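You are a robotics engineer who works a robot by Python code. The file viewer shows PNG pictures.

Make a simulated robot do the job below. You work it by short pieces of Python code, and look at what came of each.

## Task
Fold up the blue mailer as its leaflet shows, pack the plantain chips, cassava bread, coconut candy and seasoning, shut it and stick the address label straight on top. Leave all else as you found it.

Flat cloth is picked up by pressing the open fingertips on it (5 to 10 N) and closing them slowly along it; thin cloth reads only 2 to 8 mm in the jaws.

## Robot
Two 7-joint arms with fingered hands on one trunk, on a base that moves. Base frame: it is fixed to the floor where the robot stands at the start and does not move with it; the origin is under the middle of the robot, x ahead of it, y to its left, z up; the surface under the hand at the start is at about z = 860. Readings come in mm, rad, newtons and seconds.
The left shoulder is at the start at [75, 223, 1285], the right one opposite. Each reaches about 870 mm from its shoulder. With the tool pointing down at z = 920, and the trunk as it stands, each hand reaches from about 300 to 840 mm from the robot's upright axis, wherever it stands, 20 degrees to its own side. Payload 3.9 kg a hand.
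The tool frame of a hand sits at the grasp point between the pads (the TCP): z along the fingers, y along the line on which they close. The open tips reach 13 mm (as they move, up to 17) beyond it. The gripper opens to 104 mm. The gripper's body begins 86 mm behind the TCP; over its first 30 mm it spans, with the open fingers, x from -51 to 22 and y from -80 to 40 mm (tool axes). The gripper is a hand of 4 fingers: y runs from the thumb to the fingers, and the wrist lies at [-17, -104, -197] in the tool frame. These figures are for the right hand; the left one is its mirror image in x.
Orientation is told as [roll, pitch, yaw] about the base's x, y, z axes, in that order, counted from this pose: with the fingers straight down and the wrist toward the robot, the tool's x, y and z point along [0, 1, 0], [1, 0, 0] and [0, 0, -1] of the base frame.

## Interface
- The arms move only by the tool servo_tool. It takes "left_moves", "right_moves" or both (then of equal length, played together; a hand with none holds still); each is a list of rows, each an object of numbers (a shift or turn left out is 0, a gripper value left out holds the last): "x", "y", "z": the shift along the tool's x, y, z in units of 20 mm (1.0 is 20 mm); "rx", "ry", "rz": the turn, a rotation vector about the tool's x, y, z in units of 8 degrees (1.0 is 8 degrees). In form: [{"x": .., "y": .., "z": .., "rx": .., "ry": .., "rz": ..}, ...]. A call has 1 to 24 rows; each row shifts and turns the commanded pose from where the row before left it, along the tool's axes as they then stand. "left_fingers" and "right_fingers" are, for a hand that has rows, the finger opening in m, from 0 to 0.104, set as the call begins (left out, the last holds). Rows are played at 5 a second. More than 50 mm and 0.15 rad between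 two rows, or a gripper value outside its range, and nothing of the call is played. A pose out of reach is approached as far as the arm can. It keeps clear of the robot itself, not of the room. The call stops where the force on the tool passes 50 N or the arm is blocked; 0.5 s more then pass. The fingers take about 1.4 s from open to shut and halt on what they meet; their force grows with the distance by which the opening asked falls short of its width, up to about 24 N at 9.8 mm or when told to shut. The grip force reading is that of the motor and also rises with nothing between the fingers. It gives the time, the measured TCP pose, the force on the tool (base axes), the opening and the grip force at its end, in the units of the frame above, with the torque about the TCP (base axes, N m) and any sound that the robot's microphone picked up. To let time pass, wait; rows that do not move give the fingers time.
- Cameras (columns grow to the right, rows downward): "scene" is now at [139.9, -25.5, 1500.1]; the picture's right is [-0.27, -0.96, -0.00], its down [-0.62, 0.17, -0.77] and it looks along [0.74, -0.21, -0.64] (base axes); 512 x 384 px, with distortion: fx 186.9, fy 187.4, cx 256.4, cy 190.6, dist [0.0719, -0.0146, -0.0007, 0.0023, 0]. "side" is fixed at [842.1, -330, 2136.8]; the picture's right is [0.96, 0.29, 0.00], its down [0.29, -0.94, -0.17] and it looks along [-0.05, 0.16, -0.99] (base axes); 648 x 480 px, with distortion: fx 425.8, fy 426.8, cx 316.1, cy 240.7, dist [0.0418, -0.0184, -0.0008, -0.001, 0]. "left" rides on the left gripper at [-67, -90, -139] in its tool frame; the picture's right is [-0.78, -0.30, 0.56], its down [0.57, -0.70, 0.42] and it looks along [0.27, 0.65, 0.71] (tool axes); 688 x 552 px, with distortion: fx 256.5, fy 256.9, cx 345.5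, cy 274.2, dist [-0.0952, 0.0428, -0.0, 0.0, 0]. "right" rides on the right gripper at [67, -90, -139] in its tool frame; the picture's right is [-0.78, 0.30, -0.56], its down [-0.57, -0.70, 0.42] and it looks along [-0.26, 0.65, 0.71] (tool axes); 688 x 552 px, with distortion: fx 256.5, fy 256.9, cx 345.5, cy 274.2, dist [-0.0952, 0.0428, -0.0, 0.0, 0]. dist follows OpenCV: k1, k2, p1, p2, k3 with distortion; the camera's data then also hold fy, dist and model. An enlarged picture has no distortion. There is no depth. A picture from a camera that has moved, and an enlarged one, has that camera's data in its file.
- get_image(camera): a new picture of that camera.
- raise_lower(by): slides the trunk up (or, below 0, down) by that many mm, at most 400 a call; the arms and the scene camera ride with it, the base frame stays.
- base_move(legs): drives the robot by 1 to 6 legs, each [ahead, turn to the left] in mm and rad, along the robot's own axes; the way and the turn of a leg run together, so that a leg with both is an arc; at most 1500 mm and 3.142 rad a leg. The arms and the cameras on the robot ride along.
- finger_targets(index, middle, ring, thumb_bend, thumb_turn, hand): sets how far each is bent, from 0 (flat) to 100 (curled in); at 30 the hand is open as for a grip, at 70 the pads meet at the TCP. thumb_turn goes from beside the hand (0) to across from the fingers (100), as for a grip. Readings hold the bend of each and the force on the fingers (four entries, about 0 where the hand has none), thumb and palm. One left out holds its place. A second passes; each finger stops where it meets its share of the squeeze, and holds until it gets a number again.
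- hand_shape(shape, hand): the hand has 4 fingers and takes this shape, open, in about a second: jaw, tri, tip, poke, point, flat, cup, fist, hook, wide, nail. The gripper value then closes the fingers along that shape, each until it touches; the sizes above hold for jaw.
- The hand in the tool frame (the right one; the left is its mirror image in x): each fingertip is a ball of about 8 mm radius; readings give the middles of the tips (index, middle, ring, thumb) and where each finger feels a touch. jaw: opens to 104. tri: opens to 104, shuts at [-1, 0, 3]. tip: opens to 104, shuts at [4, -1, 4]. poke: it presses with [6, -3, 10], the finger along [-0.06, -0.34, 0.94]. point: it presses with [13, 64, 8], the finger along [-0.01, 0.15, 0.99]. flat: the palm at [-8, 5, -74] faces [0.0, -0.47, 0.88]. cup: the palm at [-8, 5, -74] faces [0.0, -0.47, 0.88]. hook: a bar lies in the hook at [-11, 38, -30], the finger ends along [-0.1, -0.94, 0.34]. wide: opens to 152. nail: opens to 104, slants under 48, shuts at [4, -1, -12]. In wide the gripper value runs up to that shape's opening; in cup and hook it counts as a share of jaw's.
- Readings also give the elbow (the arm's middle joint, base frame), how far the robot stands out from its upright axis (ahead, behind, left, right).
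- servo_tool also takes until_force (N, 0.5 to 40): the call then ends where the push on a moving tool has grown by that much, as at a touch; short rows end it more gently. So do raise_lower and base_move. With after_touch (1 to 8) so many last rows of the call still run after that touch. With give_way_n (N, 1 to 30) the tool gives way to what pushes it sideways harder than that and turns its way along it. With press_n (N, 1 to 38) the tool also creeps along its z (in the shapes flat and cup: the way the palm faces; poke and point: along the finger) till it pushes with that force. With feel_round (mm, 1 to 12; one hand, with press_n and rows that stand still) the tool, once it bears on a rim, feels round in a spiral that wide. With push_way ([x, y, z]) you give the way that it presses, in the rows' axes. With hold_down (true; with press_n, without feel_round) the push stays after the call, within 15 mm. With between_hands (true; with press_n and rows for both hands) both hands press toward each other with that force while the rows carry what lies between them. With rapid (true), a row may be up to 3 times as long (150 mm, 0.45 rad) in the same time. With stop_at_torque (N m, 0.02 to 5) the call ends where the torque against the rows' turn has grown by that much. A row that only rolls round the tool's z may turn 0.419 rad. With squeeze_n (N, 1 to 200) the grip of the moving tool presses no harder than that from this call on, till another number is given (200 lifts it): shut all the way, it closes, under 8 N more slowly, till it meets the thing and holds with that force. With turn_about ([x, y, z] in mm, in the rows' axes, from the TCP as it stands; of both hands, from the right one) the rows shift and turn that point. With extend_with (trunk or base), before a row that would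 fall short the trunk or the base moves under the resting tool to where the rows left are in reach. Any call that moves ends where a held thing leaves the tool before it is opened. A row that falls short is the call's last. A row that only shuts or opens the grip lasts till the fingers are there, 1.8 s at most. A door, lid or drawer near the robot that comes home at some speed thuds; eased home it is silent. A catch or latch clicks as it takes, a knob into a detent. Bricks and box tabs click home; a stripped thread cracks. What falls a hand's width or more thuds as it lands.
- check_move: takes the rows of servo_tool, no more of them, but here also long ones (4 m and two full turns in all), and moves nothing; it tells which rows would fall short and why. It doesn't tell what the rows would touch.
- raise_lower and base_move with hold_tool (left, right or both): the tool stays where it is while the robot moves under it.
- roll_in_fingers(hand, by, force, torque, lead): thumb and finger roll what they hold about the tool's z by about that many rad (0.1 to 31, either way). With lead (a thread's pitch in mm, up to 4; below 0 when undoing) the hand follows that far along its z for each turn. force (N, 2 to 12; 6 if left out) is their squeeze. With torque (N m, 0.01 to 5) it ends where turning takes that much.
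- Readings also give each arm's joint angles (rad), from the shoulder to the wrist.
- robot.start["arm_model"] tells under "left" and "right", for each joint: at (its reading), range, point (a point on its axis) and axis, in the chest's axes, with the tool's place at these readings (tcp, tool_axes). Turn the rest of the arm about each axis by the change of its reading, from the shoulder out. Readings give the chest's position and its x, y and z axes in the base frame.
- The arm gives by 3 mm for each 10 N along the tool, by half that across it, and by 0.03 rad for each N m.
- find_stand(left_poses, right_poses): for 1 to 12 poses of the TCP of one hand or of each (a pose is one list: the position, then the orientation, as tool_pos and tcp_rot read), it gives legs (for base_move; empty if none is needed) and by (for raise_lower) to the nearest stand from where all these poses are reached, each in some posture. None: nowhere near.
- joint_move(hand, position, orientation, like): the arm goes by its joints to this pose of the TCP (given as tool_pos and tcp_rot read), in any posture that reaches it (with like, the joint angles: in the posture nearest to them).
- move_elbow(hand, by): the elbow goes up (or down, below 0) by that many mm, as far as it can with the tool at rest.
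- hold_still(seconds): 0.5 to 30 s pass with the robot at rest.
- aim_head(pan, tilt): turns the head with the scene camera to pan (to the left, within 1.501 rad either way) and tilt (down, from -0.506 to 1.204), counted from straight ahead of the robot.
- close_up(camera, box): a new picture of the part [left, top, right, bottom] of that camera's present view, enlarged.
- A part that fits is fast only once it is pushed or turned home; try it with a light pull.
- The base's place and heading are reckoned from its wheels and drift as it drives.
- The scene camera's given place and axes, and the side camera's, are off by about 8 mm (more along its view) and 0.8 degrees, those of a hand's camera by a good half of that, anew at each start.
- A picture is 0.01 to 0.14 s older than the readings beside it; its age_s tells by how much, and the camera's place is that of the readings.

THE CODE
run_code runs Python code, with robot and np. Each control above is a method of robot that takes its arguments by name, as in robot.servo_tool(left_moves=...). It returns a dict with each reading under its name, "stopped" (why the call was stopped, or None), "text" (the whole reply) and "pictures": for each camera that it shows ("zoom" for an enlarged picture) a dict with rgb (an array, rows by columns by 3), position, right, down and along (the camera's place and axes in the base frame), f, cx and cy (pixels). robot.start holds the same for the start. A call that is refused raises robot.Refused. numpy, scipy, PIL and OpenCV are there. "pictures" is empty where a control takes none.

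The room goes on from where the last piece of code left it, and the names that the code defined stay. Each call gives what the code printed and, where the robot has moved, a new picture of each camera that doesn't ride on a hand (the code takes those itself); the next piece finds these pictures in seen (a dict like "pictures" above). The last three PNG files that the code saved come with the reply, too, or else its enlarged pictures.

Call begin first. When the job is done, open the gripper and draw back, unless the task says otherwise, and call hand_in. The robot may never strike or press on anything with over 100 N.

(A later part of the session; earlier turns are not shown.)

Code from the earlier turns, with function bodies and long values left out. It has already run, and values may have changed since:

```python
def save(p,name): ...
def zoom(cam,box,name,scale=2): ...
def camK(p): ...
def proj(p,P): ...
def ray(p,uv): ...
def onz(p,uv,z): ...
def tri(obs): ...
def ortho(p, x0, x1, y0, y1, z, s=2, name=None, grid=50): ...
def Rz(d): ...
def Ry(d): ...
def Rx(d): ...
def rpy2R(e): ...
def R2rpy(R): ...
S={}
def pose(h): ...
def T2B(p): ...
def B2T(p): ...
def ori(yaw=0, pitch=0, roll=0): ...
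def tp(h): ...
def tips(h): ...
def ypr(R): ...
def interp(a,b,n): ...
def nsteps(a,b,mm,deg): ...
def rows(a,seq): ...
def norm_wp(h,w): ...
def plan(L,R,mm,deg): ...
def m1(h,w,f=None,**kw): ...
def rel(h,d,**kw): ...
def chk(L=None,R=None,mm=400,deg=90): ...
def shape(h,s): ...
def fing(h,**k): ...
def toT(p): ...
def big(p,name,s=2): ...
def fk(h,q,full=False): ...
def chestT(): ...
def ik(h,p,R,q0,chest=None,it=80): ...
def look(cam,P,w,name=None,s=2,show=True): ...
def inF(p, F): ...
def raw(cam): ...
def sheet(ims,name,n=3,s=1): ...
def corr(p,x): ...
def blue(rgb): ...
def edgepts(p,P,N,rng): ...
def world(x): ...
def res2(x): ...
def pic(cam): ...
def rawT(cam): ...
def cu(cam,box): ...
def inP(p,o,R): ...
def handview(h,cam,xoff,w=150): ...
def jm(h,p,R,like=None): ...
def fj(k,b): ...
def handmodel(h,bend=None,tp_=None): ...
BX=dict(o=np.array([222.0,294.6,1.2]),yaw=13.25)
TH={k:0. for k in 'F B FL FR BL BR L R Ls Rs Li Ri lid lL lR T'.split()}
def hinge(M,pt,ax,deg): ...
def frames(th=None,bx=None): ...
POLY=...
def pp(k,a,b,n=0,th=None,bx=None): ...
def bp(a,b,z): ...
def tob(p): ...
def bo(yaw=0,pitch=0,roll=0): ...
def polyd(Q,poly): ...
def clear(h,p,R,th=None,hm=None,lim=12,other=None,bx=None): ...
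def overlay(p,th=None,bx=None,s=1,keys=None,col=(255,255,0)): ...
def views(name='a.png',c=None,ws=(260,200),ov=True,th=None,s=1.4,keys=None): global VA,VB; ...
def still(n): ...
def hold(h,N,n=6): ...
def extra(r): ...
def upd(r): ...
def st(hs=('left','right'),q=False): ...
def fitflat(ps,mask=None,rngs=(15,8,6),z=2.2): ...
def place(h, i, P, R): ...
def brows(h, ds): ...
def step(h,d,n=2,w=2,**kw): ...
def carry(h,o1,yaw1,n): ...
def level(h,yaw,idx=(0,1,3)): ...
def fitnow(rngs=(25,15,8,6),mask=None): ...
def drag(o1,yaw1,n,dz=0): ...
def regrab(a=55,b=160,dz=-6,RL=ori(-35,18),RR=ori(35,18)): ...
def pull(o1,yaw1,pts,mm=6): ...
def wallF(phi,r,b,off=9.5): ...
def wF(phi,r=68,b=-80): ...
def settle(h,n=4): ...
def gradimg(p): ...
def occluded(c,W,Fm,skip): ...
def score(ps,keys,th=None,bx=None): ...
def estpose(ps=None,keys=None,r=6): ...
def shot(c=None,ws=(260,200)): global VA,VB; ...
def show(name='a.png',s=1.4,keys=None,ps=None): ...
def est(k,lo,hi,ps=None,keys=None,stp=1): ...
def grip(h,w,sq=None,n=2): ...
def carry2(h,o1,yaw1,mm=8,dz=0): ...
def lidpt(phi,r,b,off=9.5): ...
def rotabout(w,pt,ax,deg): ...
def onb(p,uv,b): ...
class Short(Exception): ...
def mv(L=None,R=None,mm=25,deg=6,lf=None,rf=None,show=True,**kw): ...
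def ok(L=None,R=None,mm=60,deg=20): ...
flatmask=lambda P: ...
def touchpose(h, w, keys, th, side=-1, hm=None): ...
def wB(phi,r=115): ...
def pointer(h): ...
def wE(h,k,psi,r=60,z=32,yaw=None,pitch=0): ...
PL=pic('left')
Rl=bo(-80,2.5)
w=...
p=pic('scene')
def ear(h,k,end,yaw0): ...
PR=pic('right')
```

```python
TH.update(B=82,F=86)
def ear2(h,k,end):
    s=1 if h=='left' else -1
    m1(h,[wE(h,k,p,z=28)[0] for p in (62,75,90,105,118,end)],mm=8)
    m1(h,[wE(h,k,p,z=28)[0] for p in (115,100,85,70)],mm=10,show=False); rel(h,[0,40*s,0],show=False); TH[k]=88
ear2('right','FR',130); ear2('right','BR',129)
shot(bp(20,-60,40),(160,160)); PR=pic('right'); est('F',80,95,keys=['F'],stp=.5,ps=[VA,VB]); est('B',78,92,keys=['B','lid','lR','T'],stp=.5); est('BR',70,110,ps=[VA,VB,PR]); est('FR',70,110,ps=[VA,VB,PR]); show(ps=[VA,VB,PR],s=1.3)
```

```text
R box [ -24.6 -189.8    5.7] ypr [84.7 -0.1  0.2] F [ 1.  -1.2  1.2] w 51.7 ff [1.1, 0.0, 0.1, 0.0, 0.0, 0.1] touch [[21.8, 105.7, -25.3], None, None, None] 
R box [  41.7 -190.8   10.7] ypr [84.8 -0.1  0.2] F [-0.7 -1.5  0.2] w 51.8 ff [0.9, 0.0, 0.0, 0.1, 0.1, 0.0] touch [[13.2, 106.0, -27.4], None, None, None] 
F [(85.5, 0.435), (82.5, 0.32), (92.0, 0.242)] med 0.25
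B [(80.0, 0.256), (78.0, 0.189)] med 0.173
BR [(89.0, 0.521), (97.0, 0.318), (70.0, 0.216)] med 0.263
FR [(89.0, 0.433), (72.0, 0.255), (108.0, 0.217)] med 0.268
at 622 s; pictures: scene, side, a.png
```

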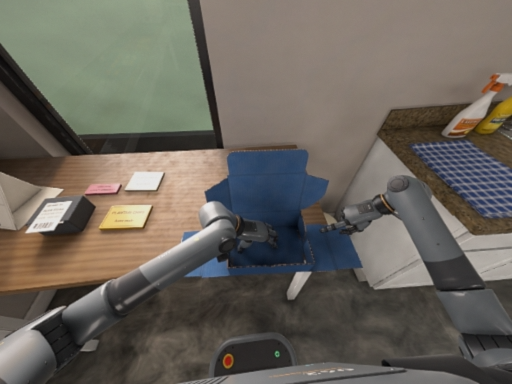

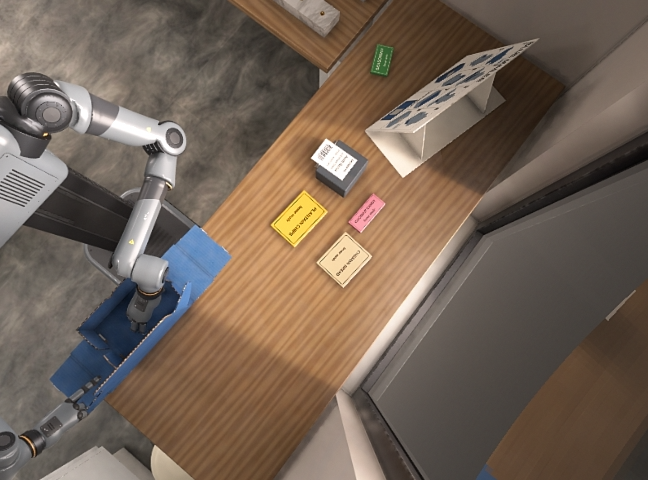

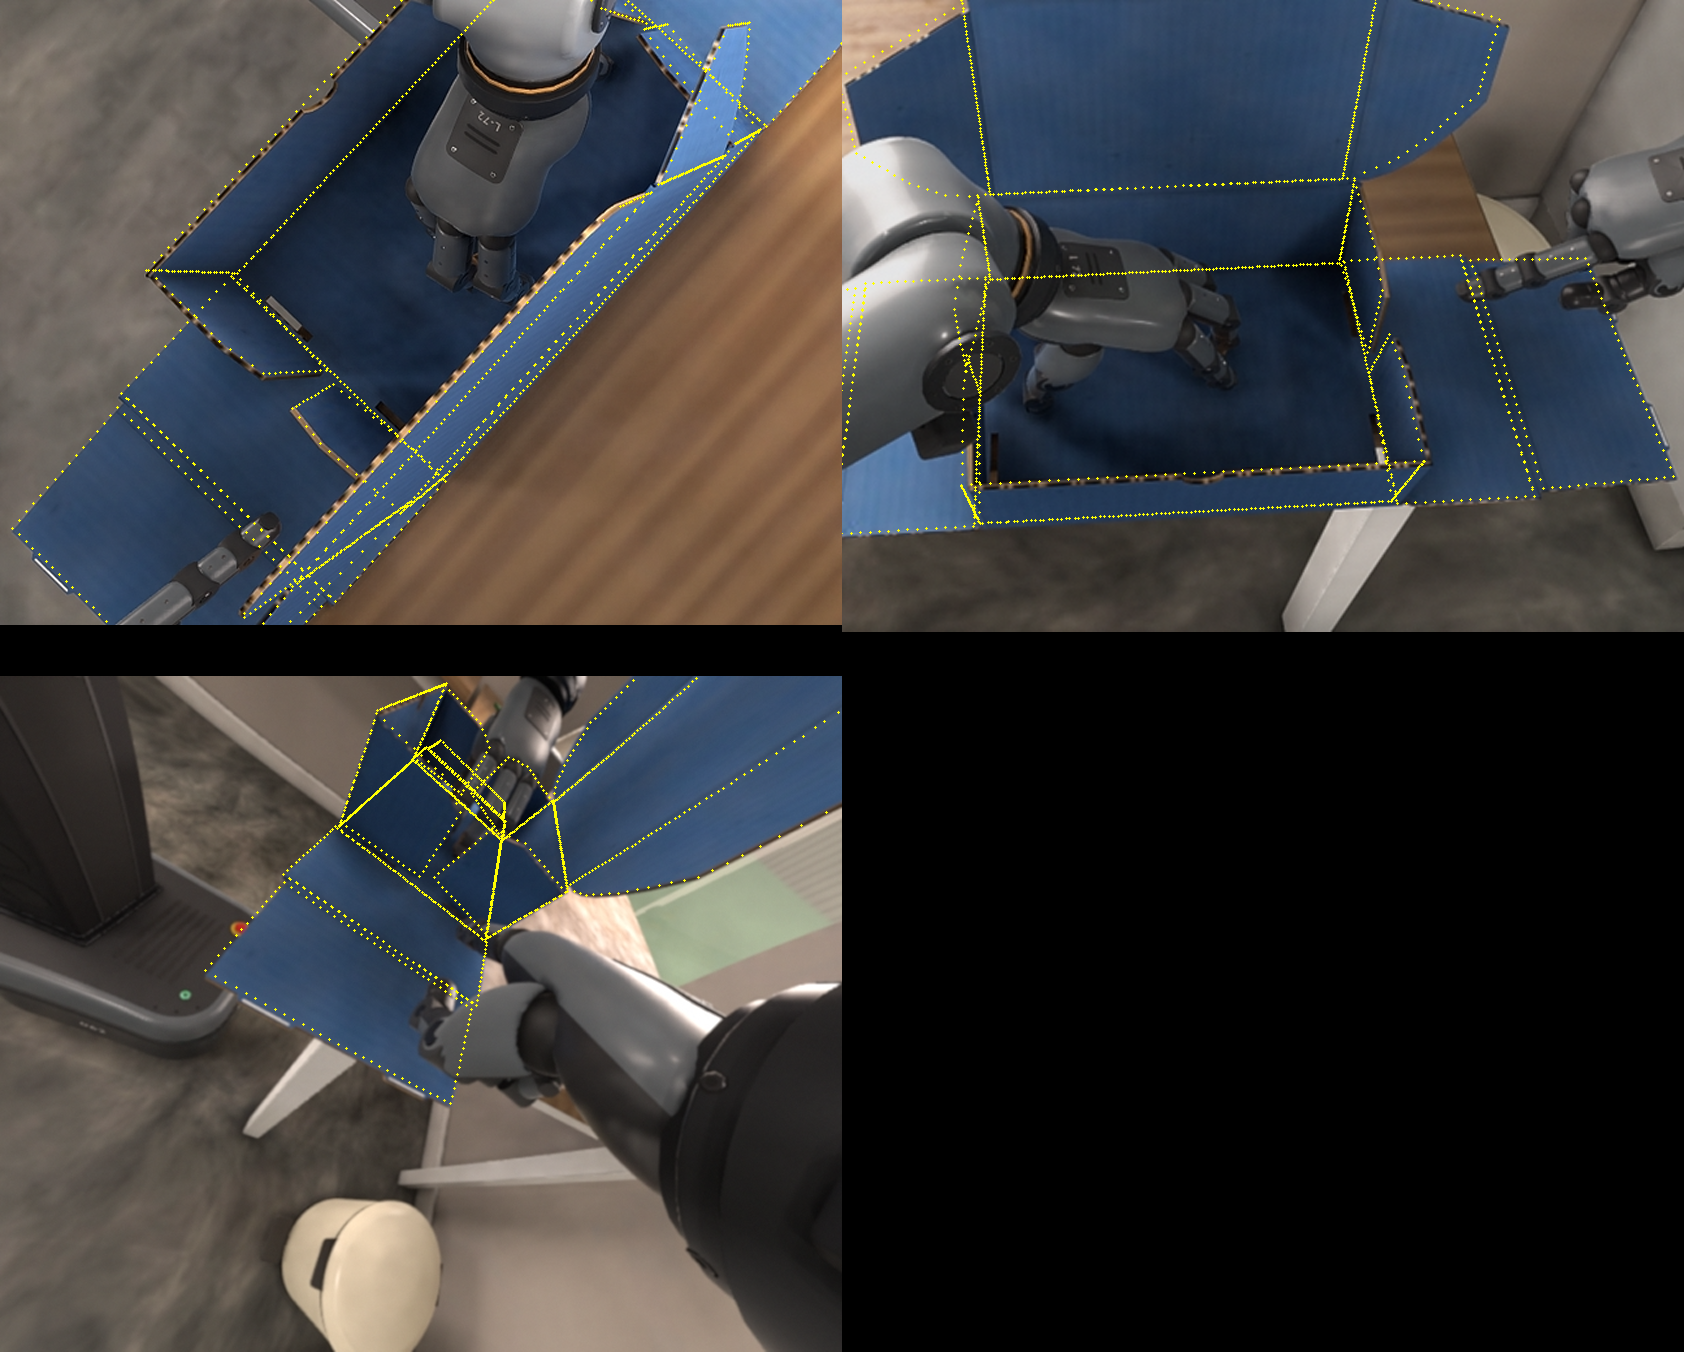

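```python
TH.update(B=81,F=86,BR=89,FR=89)
def wS(h,th_,r=66,a=None):
    s=1 if h=='left' else -1; k='L' if s==1 else 'R'
    a=np.interp(th_,[15,45],[-70,-35]) if a is None else a
    R=bo(-s*np.interp(th_,[10,50],[45,65]),np.interp(th_,[15,70],[38,25]))
    return touchpose(h,place(h,0,pp(k,a,s*(126+r),-9.5,th={k:th_}),R),[k,k+'s',k+'i'],{k:th_})
for t in(-10,0,15,30,45,60,75,90):
    w,b=wS('right',t); q=ik('right',*w,S['right_joint angles']); print(t,b[1:],clear('right',*w,th={'R':max(t,0)},other=True,lim=14),np.round(q[0],2).tolist(),round(q[1]))
w=wS('right',-10)[0]; path=[(bp(-60,-330,50),bo(60,10)),(w[0]+[-55,-40,70],w[1]),(w[0]+[-55,-40,0],w[1]),w]
for a_,b_ in zip([tp('right')]+path[:-1],path):
    print([clear('right',*x,lim=10) for x in interp(a_,b_,4)])
ok(R=path+[wS('right',t)[0] for t in (0,30,60,90)])
```

```text
-10 ('R', 'idx3', array([ -70., -192.])) R:idx3 11 [-0.56, 0.16, 0.45, 1.67, 1.79, -1.3, -1.81] 0
0 ('R', 'idx3', array([ -70., -192.])) R:idx3 -0, Rs:idx3 9, Ri:ring1 9 [-0.58, 0.16, 0.46, 1.72, 1.79, -1.3, -1.78] 0
15 ('R', 'idx3', array([ -70., -192.])) R:idx3 0, Rs:idx3 10 [-0.58, 0.19, 0.46, 1.76, 1.8, -1.33, -1.73] 0
30 ('R', 'idx3', array([ -52., -192.])) R:idx3 0, Rs:idx3 10 [-0.53, 0.32, 0.41, 1.79, 1.77, -1.35, -1.63] 0
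45 ('R', 'idx3', array([ -35., -192.])) R:idx3 -0, Rs:idx3 10 [-0.46, 0.47, 0.34, 1.8, 1.77, -1.35, -1.56] 0
60 ('R', 'idx3', array([ -35., -192.])) R:idx3 -0, Rs:idx3 10 [-0.48, 0.52, 0.31, 1.9, 1.74, -1.33, -1.47] 0
75 ('R', 'idx3', array([ -35., -192.])) R:idx3 0, Rs:idx3 10 [-0.51, 0.53, 0.29, 1.99, 1.68, -1.3, -1.39] 0
90 ('R', 'idx3', array([ -35., -192.])) FR:idx3 3, R:idx3 0, Rs:idx3 10 [-0.52, 0.52, 0.26, 2.04, 1.65, -1.27, -1.36] 0
['', '', '', '']
['', '', '', '']
['', '', '', '']
['', '', '', '']
CHK every row is in reach | right fingertips at the last pose, as now bent (base frame): [[283.0, -591.0, 926.0], [221.0, -683.0, 910.0], [230.0, -700.0, 913.0], [236.0, -631.0, 898.0]]
at 624 s; pictures: scene, side
```

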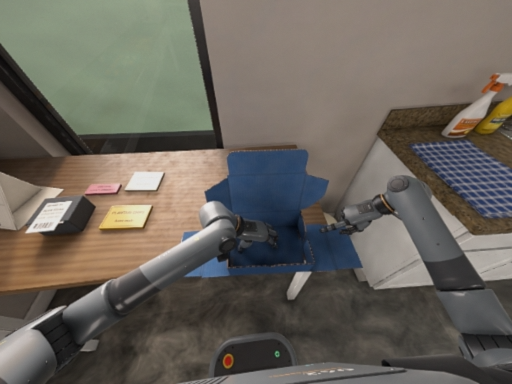

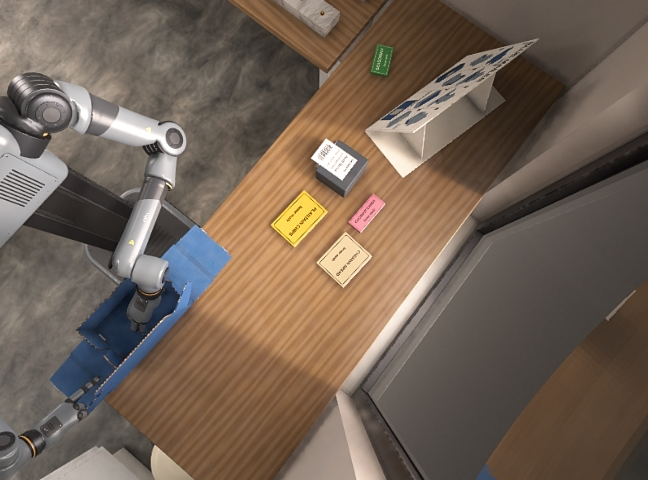

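```python
mv(L=(tp('left')[0],bo(-80,1.0)),show=False); hold('left',20,6)
mv(R=path,mm=15)
for ps in((0,10,20,30),(45,60,75),(84,89)):
    mv(R=[wS('right',t)[0] for t in ps],mm=6)
TH['R']=88; shot(bp(0,-60,60),(200,200)); PR=pic('right'); est('R',75,95,ps=[VA,VB,PR]); show(ps=[VA,VB,PR],s=1.3)
```

```text
L box [ 0.6 30.6 14.1] ypr [-80.    1.8   0.5] F [-0.7  1.8 19.5] w 93.4 ff [0.0, 7.2, 0.0, 0.0, 12.0, 0.1] touch [None, [9.2, 62.4, 12.7], None, [-4.3, -65.8, 7.3]] 
R box [-101.1 -244.5 -100.6] ypr [45.  37.9 -0.1] F [-0.2  1.   0.8] w 52.4 ff [0.0, 0.0, 0.0, 0.0, 0.0, 0.1]  
R box [ -76.9 -251.6  -49.2] ypr [55.6 34.6 -0.2] F [-0.8 -0.7 -3.2] w 50.4 ff [2.6, 0.1, 0.0, 0.1, 0.1, 0.1] touch [[22.4, 102.8, -24.1], None, None, None] 
R box [ -51.9 -227.    -1.1] ypr [64.7 25.3 -0.4] F [-0.2 -1.4 -0.9] w 50.7 ff [1.4, 0.1, 0.0, 0.0, 0.1, 0.0] touch [[21.8, 103.6, -24.2], None, None, None] 
R box [ -53.7 -214.5    6.4] ypr [64.9 25.2  0.1] F [ 0.2 -1.4 -0.6] w 50.9 ff [1.4, 0.0, 0.0, 0.0, 0.1, 0.1] touch [[22.0, 104.6, -23.8], None, None, None] 
R [(89.0, 0.437), (76.0, 0.159)] med 0.196
at 643 s; pictures: scene, side, a.png
```

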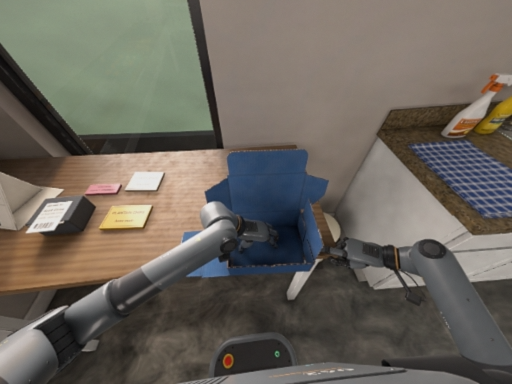

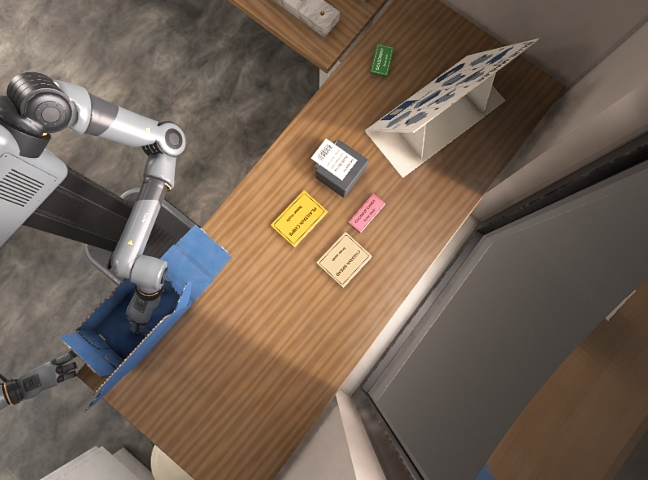

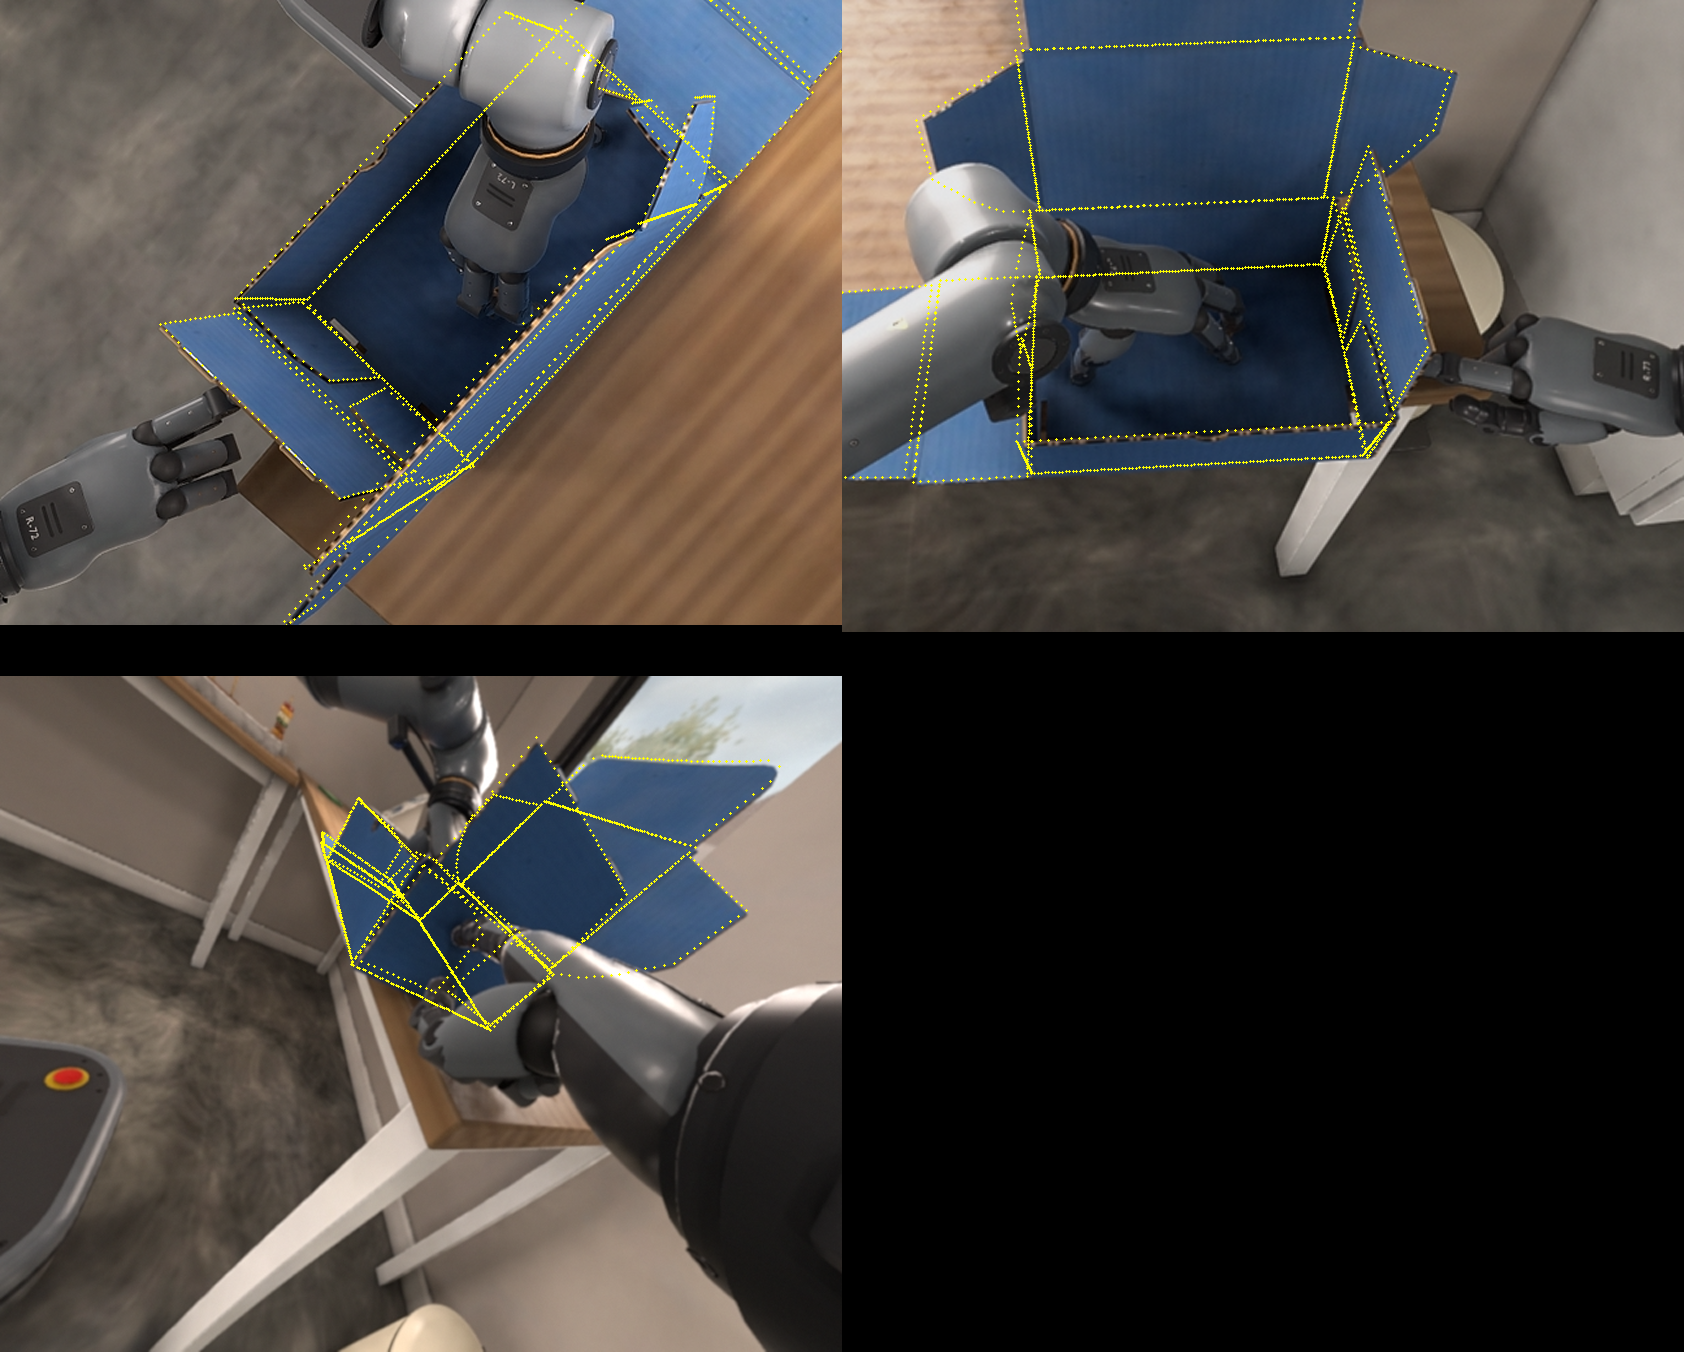

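```python
mv(R=[wS('right',t)[0] for t in (75,60,45,38)],mm=10,show=False)
shot(bp(0,-60,60),(200,200)); est('R',40,75)
mv(R=[(tp('right')[0]+[-15,-90,0],None),(bp(-40,-330,190),bo(70,5))],show=False); shape('right','jaw'); grip('right',104)
rel('left',[0,0,135],show=False); mv(L=(bp(-10,300,140),bo(-85,0)),show=False)
Rr=bo(80,1.5); print(clear('right',bp(0,-38,13),Rr,lim=25))
mv(R=[(bp(0,-200,190),Rr),(bp(0,-38,165),Rr),(bp(0,-38,19),Rr)],mm=20); hold('right',20,8)
pointer('left')
shot(bp(20,20,40),(220,220)); estpose(keys=['L','Li','F','floor','R']); est('B',78,92,keys=['B','lid','lR','T'],stp=.5); est('lL',10,40); est('BL',70,100); est('FL',70,100); show()
```

```text
R [(58.0, 0.48), (51.0, 0.238), (74.0, 0.212)] med 0.2
R box [ -38.5 -330.3  192.1] ypr [70.4  5.5 -0.2] F [-0.2 -0.1 -0.1] w 101.5 ff [0.1, 0.1, 0.1, 0.0, 0.0, 0.0]  
floor:mid3 -0, FR:th3 18, BR:th3 23, R:th3 21, table:mid3 2
R box [ -2.2 -38.9  17.5] ypr [79.9  1.4  0.1] F [-0.1  0.2 -0.1] w 101.5 ff [0.0, 0.0, 0.0, 0.1, 0.0, 0.0]  
R box [ -1.  -36.2  12. ] ypr [80.2  2.3 -0.5] F [-2.2 -3.6 20.7] w 97.0 ff [0.0, 14.2, 0.0, 0.0, 6.7, 0.1] touch [None, [-9.3, 61.9, 11.9], None, [-0.7, -60.8, 7.0]] 
[[-16.7, 97.9, -27.8], [10.4, -6.0, -56.3], [30.3, -10.2, -60.9], [-18.1, 30.2, -25.8]] [0.0, 100.0, 100.0, 100.0, 88.0]
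pose [46.28, 245.49, -3.09] 0.496
B [(81.5, 0.383), (78.0, 0.317), (89.5, 0.192)] med 0.22
lL [(20.0, 0.471), (28.0, 0.369), (32.0, 0.366)] med 0.355
BL [(88.0, 0.425), (96.0, 0.373), (71.0, 0.134)] med 0.32
FL [(86.0, 0.784), (73.0, 0.41)] med 0.529
at 673 s; pictures: scene, side, a.png
```

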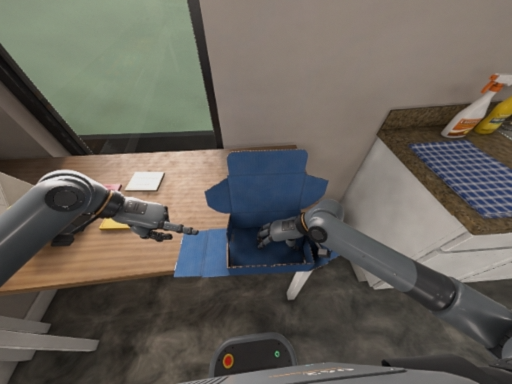

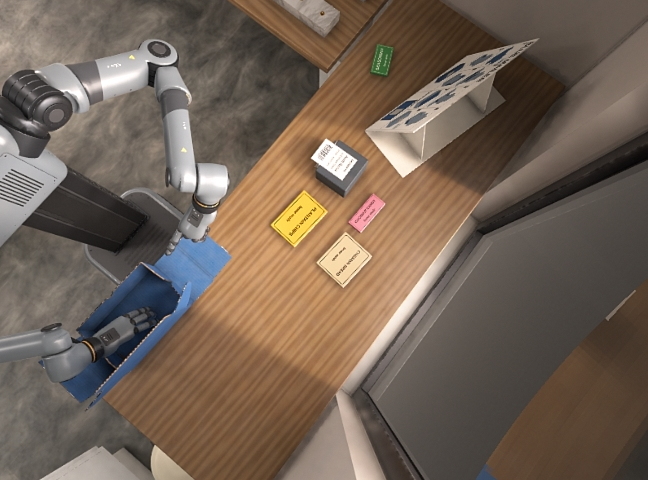

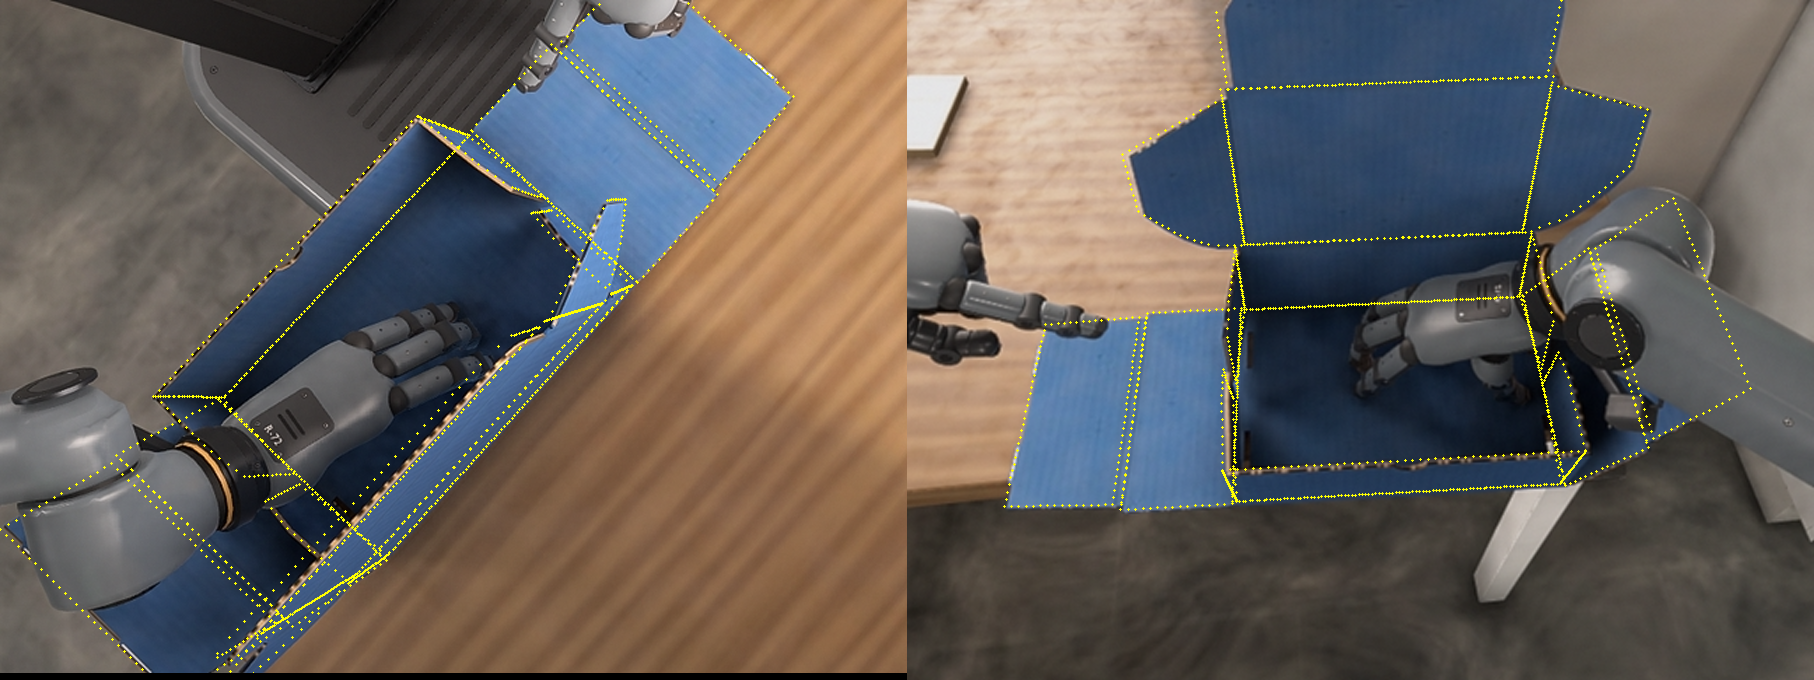

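```python
def gap(k1,k2,th):
    Fm=frames(th); P=np.array(POLY[k1],float);P=np.r_[P,P[:1]]; A=np.concatenate([np.linspace(a,b,40) for a,b in zip(P[:-1],P[1:])])
    W=np.c_[A,np.zeros(len(A))]@Fm[k1][:3,:3].T+Fm[k1][:3,3]; Q=(W-Fm[k2][:3,3])@Fm[k2][:3,:3]; return round(polyd(Q,POLY[k2]).min(),1)
print([(t,gap('Li','lL',{'L':t})) for t in (60,66,70,74,80,85,90)],[(t,gap('Li','lL',{'L':t,'lL':24})) for t in (66,70,74)])
for t in(-10,0,15,30,45,60,75,90):
    w,b=wS('left',t); q=ik('left',*w,S['left_joint angles']); print(t,b[1:],clear('left',*w,th={'L':max(t,0)},other=True,lim=14),np.round(q[0],2).tolist(),round(q[1]))
w=wS('left',-10)[0]; path=[(bp(-90,330,90),bo(-60,15)),(w[0]+[-55,40,90],w[1]),(w[0]+[-55,40,0],w[1]),w]
for a_,b_ in zip([tp('left')]+path[:-1],path):
    print([clear('left',*x,lim=10) for x in interp(a_,b_,4)])
ok(L=path+[wS('left',t)[0] for t in (0,30,60,90)])
```

```text
[(60, np.float64(27.3)), (66, np.float64(10.2)), (70, np.float64(1.4)), (74, np.float64(3.6)), (80, np.float64(6.5)), (85, np.float64(8.6)), (90, np.float64(10.8))] [(66, np.float64(12.7)), (70, np.float64(2.4)), (74, np.float64(0.2))]
-10 ('L', 'idx3', array([-70., 192.])) L:idx3 11 [-0.64, 0.26, -0.01, 1.86, 1.77, -0.91, -1.79] 0
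0 ('L', 'idx3', array([-70., 192.])) L:idx3 -0, Ls:idx3 9, Li:ring1 10 [-0.66, 0.27, -0.0, 1.9, 1.77, -0.9, -1.76] 0
15 ('L', 'idx3', array([-70., 192.])) L:idx3 -0, Ls:idx3 10 [-0.66, 0.31, -0.0, 1.95, 1.76, -0.92, -1.71] 0
30 ('L', 'idx3', array([-52., 192.])) L:idx3 0, Ls:idx3 10, table:ring2 -28 [-0.56, 0.46, -0.05, 1.99, 1.7, -0.92, -1.54] 0
45 ('L', 'idx3', array([-35., 192.])) L:idx3 0, Ls:idx3 10, table:mid2 -13 [-0.43, 0.59, -0.11, 2.0, 1.67, -0.96, -1.41] 0
60 ('L', 'idx3', array([-35., 192.])) L:idx3 0, Ls:idx3 10, table:mid2 5 [-0.4, 0.69, -0.17, 2.08, 1.62, -0.91, -1.28] 0
75 ('L', 'idx3', array([-35., 192.])) L:idx3 -0, Ls:idx3 10 [-0.39, 0.77, -0.23, 2.16, 1.54, -0.83, -1.15] 0
90 ('L', 'idx3', array([-35., 192.])) FL:idx3 -0, L:idx3 0, Ls:idx3 10 [-0.37, 0.79, -0.28, 2.19, 1.49, -0.79, -1.09] 0
['', '', '', '']
['', '', '', '']
['', '', '', '']
['', '', '', '']
CHK every row is in reach | left fingertips at the last pose, as now bent (base frame): [[393.0, -344.0, 926.0], [419.0, -236.0, 908.0], [438.0, -231.0, 911.0], [391.0, -283.0, 897.0]]
at 675 s; pictures: scene, side
```

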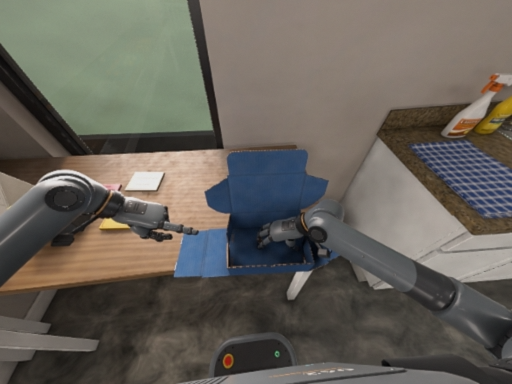

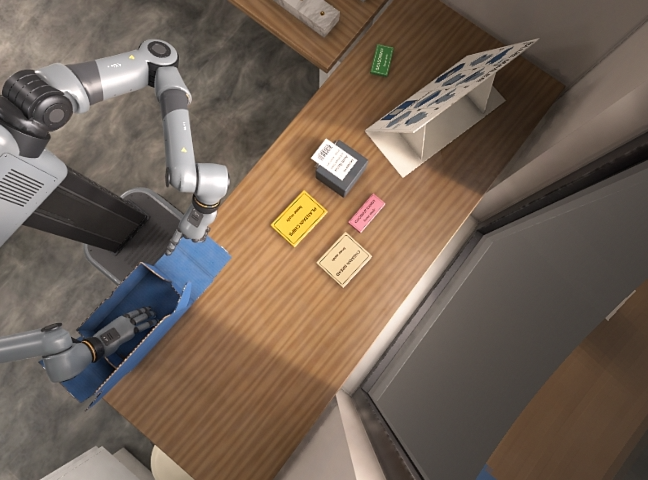

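```python
Rp=bo(-65,20); P0=pp('lL',262,178,9.5); print(tob(P0))
w=place('left',0,P0+Rz(BX['yaw'])@[-15,0,0],Rp); print(clear('left',*w,other=True,lim=30))
mv(L=[w],show=False); mv(L=(w[0]+Rz(BX['yaw'])@[65,0,-5],Rp),mm=6); mv(L=w,mm=6,show=False)
mv(L=(bp(-60,330,130),bo(-60,15)),show=False)
shot(bp(20,20,80),(240,240)); est('B',74,86,keys=['B','lid','lR','T'],stp=.5,ps=[VB,pic('left')]); est('lL',5,35,ps=[VA,VB,pic('left')]); print([(t,gap('Li','lL',{'L':t})) for t in (66,70,74)])
def wS(h,th_,r=66):
    s=1 if h=='left' else -1; k='L' if s==1 else 'R'
    a=np.interp(th_,[50,75],[-69,-35]); R=bo(-s*np.interp(th_,[45,75],[43,65]),np.interp(th_,[15,55],[38,25]))
    return touchpose(h,place(h,0,pp(k,a,s*(126+r),-9.5,th={k:th_}),R),[k,k+'s',k+'i'],{k:th_})
for t in(-10,0,15,30,45,52,60,68,75,90):
    w,b=wS('left',t); print(t,b[1:],clear('left',*w,th={'L':max(t,0)},other=True,lim=16))
show()
```

```text
[ 75.2 170.9 183.8]
lL:idx3 11
L box [103.1 253.8 118.4] ypr [-64.7  19.8  -0.2] F [-0.2  0.1  0.9] w 54.6 ff [0.0, 0.1, 0.0, 0.0, 0.0, 0.0]  
B [(74.0, 0.401), (85.5, 0.171)] med 0.17
lL [(17.0, 0.508), (5.0, 0.419)] med 0.404
[(66, np.float64(25.8)), (70, np.float64(22.3)), (74, np.float64(21.2))]
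-10 ('L', 'idx3', array([-69., 192.])) L:idx3 11, Li:ring1 15
0 ('L', 'idx3', array([-69., 192.])) L:idx3 -0, Ls:idx3 8, Li:ring1 10
15 ('L', 'idx3', array([-69., 192.])) L:idx3 0, Ls:idx3 10, Li:idx3 15
30 ('L', 'idx3', array([-69., 192.])) L:idx3 0, Ls:idx3 10, Li:idx3 16
45 ('L', 'idx3', array([-69., 192.])) L:idx3 0, Ls:idx3 10
52 ('L', 'idx3', array([-66., 192.])) L:idx3 -0, Ls:idx3 10
60 ('L', 'idx3', array([-55., 192.])) L:idx3 -0, Ls:idx3 10
68 ('L', 'idx3', array([-45., 192.])) L:idx3 -0, Ls:idx3 10
75 ('L', 'idx3', array([-35., 192.])) L:idx3 -0, Ls:idx3 10
90 ('L', 'idx3', array([-35., 192.])) FL:idx3 -0, L:idx3 0, Ls:idx3 10
at 686 s; pictures: scene, side, a.png
```

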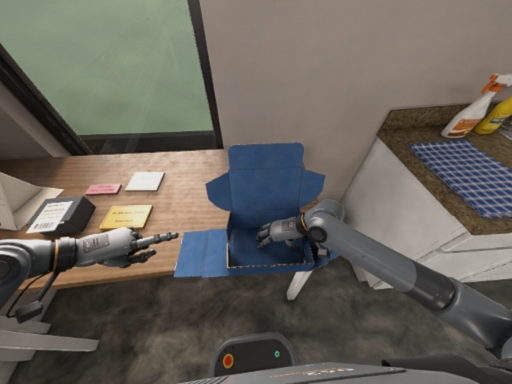

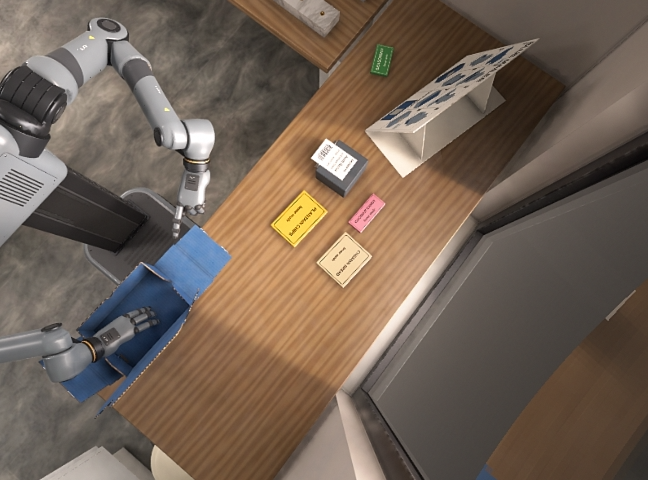

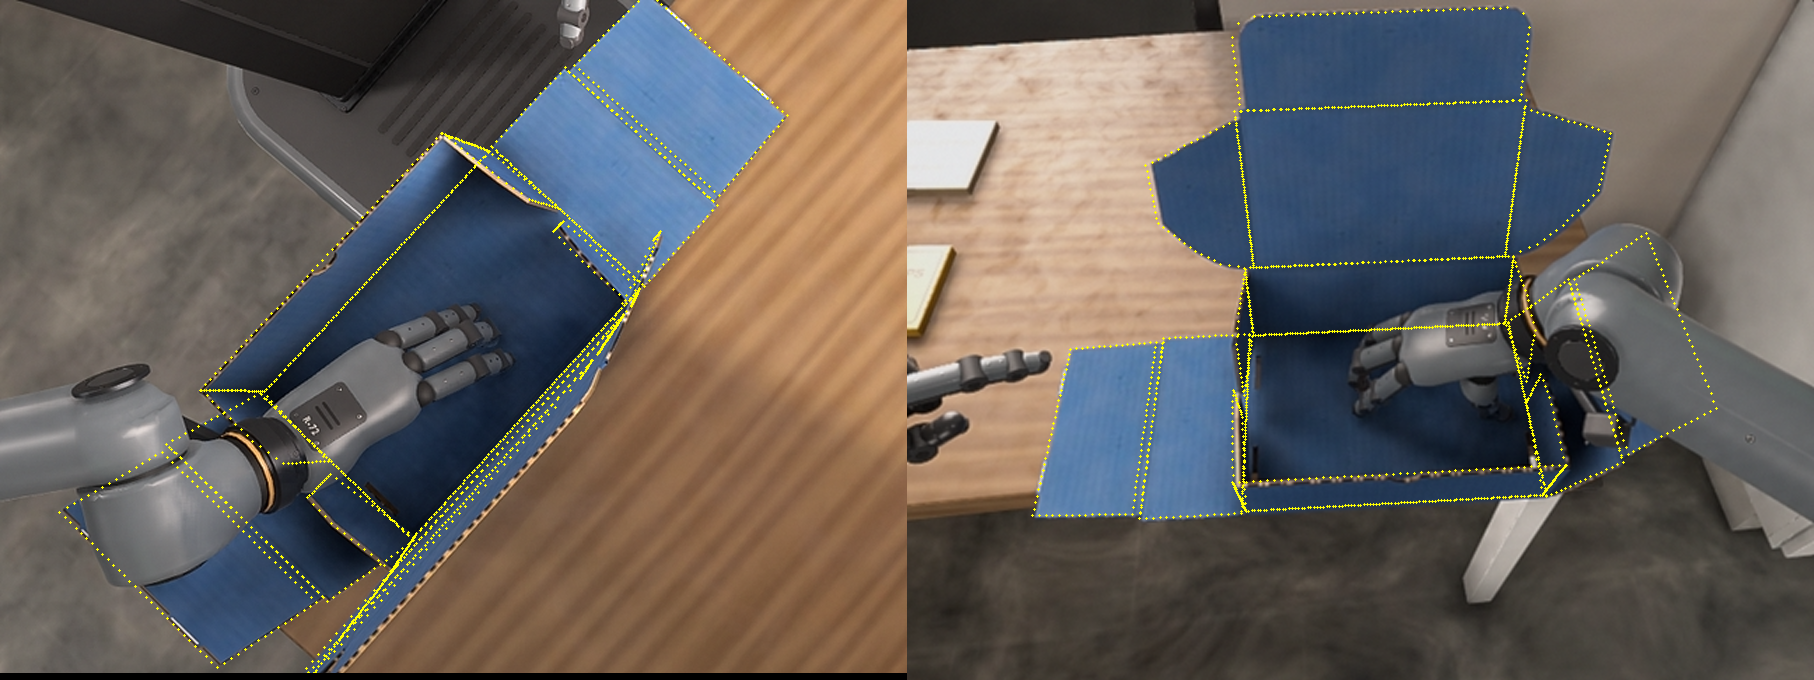

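```python
est('B',66,78,keys=['B','lid','lR','T'],stp=.5,ps=[VB,pic('left')])
def wBk(phi): return touchpose('left',place('left',0,lidpt(phi,72,105),bo(-88,5)),['B'],{'B':phi})[0]
for phi in(64,82): print(clear('left',*wBk(phi),th={'B':phi},other=True,lim=20))
w=wBk(62); ok(L=[(w[0]+[-20,130,50],w[1]),(w[0]+[0,110,0],w[1]),w,wBk(82)])
mv(L=[(w[0]+[-20,130,50],w[1]),(w[0]+[0,110,0],w[1]),w],mm=18,show=False); mv(L=[wBk(p) for p in (70,76,80,82)],mm=3); mv(L=[wBk(70)],mm=5,show=False); rel('left',[0,110,10],show=False)
mv(L=(bp(-60,330,130),bo(-60,15)),show=False)
shot(bp(20,20,80),(240,240)); est('B',76,90,keys=['B','lid','lR','T'],stp=.5,ps=[VB,pic('left')]); est('lL',8,35,ps=[VA,VB,pic('left')]); print([(t,gap('Li','lL',{'L':t})) for t in (66,70,74)]); show()
```

```text
B [(73.0, 0.429)] med 0.223
B:idx3 -0, lid:idx3 6, BL:idx3 5, lL:palm 3
B:idx3 0, lid:idx3 6, BL:idx3 6, lL:idx3 10
CHK every row is in reach | left fingertips at the last pose, as now bent (base frame): [[505.0, -427.0, 930.0], [570.0, -341.0, 953.0], [589.0, -345.0, 959.0], [528.0, -366.0, 927.0]]
L box [116.9 198.6  38.4] ypr [-88.    4.8  -0.1] F [ 0.1 -0.9  0.4] w 50.4 ff [0.1, 0.0, 0.0, 0.1, 0.0, 0.0]  
B [(80.0, 0.385), (90.0, 0.191)] med 0.234
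lL [(19.0, 0.548)] med 0.372
[(66, np.float64(11.6)), (70, np.float64(6.5)), (74, np.float64(7.5))]
at 700 s; pictures: scene, side, a.png
```

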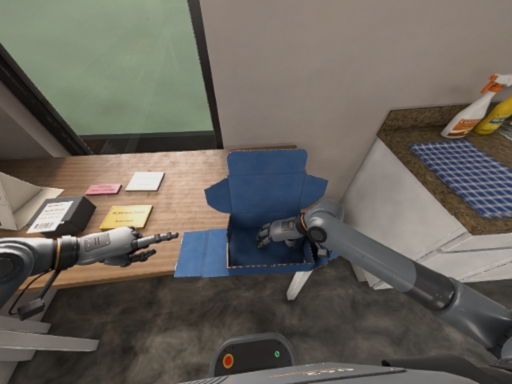

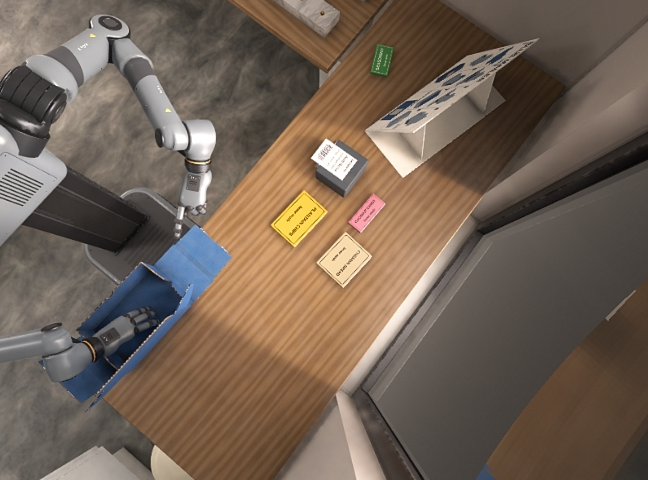

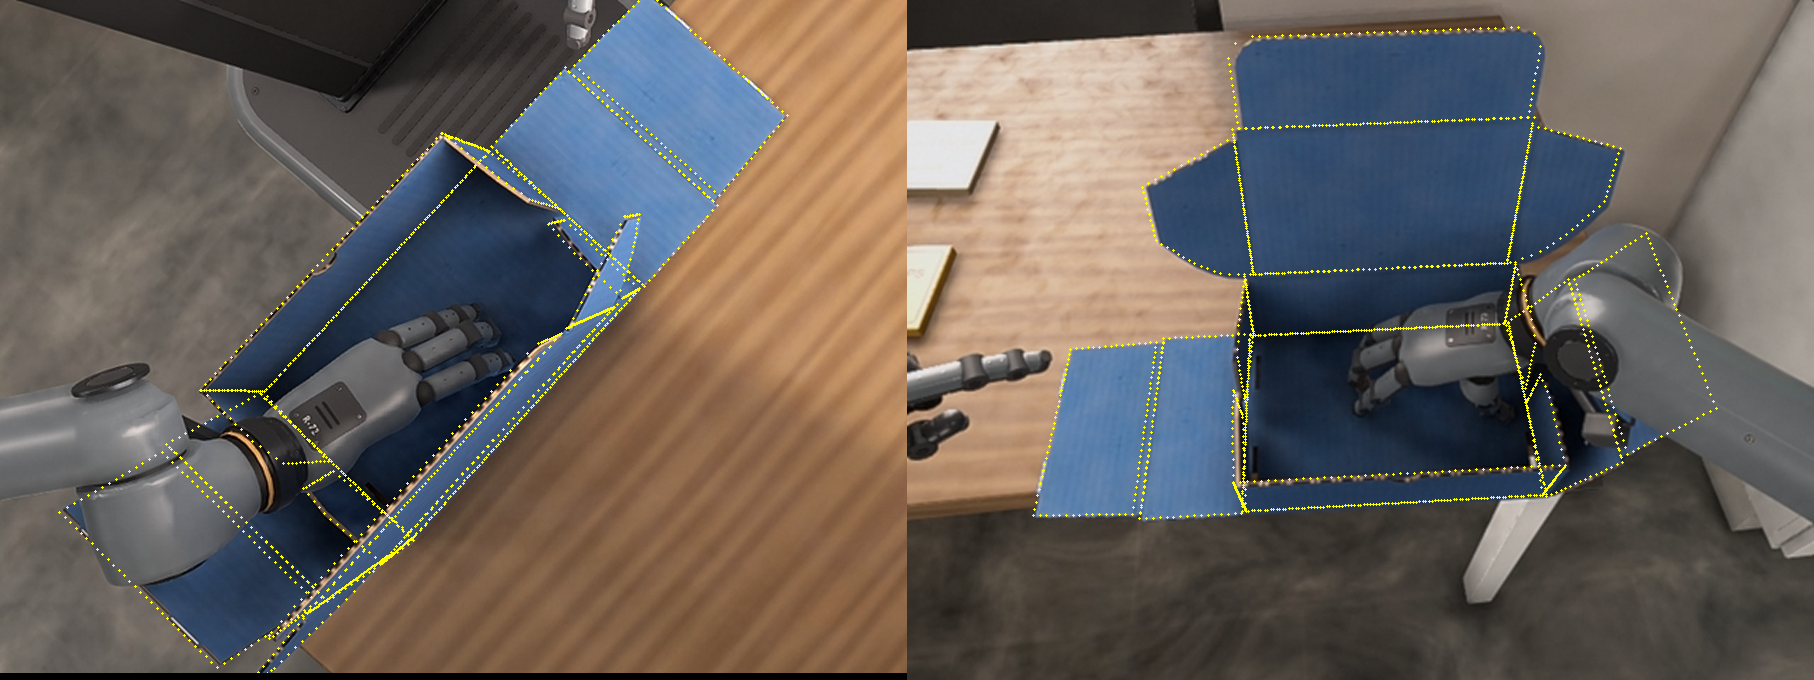

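```python
w=wS('left',-10)[0]; path=[(bp(-90,330,90),bo(-55,20)),(w[0]+[-55,40,90],w[1]),(w[0]+[-55,40,0],w[1]),w]
mv(L=path,mm=15)
for ps in((0,10,20,30),(40,50,58,64),(70,76),(84,89)):
    mv(L=[wS('left',t)[0] for t in ps],mm=6)
TH['L']=88; shot(bp(0,60,60),(200,200)); PL=pic('left'); est('L',75,95,ps=[VA,VB,PL]); est('B',76,90,keys=['B','lid','lR','T'],stp=.5,ps=[VB,PL]); show(ps=[VA,VB,PL],s=1.3)
```

```text
L box [-100.3  240.3  -94. ] ypr [-43.   38.1  -0.4] F [ 0.3 -0.7  0.9] w 50.4 ff [0.1, 0.0, 0.0, 0.0, 0.0, 0.0]  
L box [-109.1  247.4  -47.2] ypr [-42.6  33.2  -0.1] F [ 0.6  0.9 -0.6] w 46.7 ff [1.7, 0.0, 0.1, 0.0, 0.0, 0.0] touch [[-18.5, 86.1, -36.6], None, None, None] 
L box [-77.2 233.2  -0.7] ypr [-57.2  25.   -0.2] F [-0.7  0.7 -0.9] w 56.8 ff [1.7, 0.0, 0.1, 0.1, 0.0, 0.0] touch [[-23.1, 109.4, -32.8], None, None, None] 
L box [-52.  230.4  -7.8] ypr [-64.9  25.2   0.1] F [-0.1  0.9  0.2] w 48.3 ff [1.4, 0.0, 0.0, 0.1, 0.1, 0.0] touch [[-22.2, 100.8, -20.3], None, None, None] 
L box [-51.5 211.6   8.3] ypr [-64.9  24.9  -0.3] F [-1.   6.4 -0.6] w 53.8 ff [6.7, 0.1, 0.0, 0.1, 0.1, 0.0] touch [[-21.8, 107.1, -29.2], None, None, None] 
L [(92.0, 0.491), (81.0, 0.286)] med 0.277
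B [(80.5, 0.225), (89.0, 0.094)] med 0.102
at 715 s; pictures: scene, side, a.png
```

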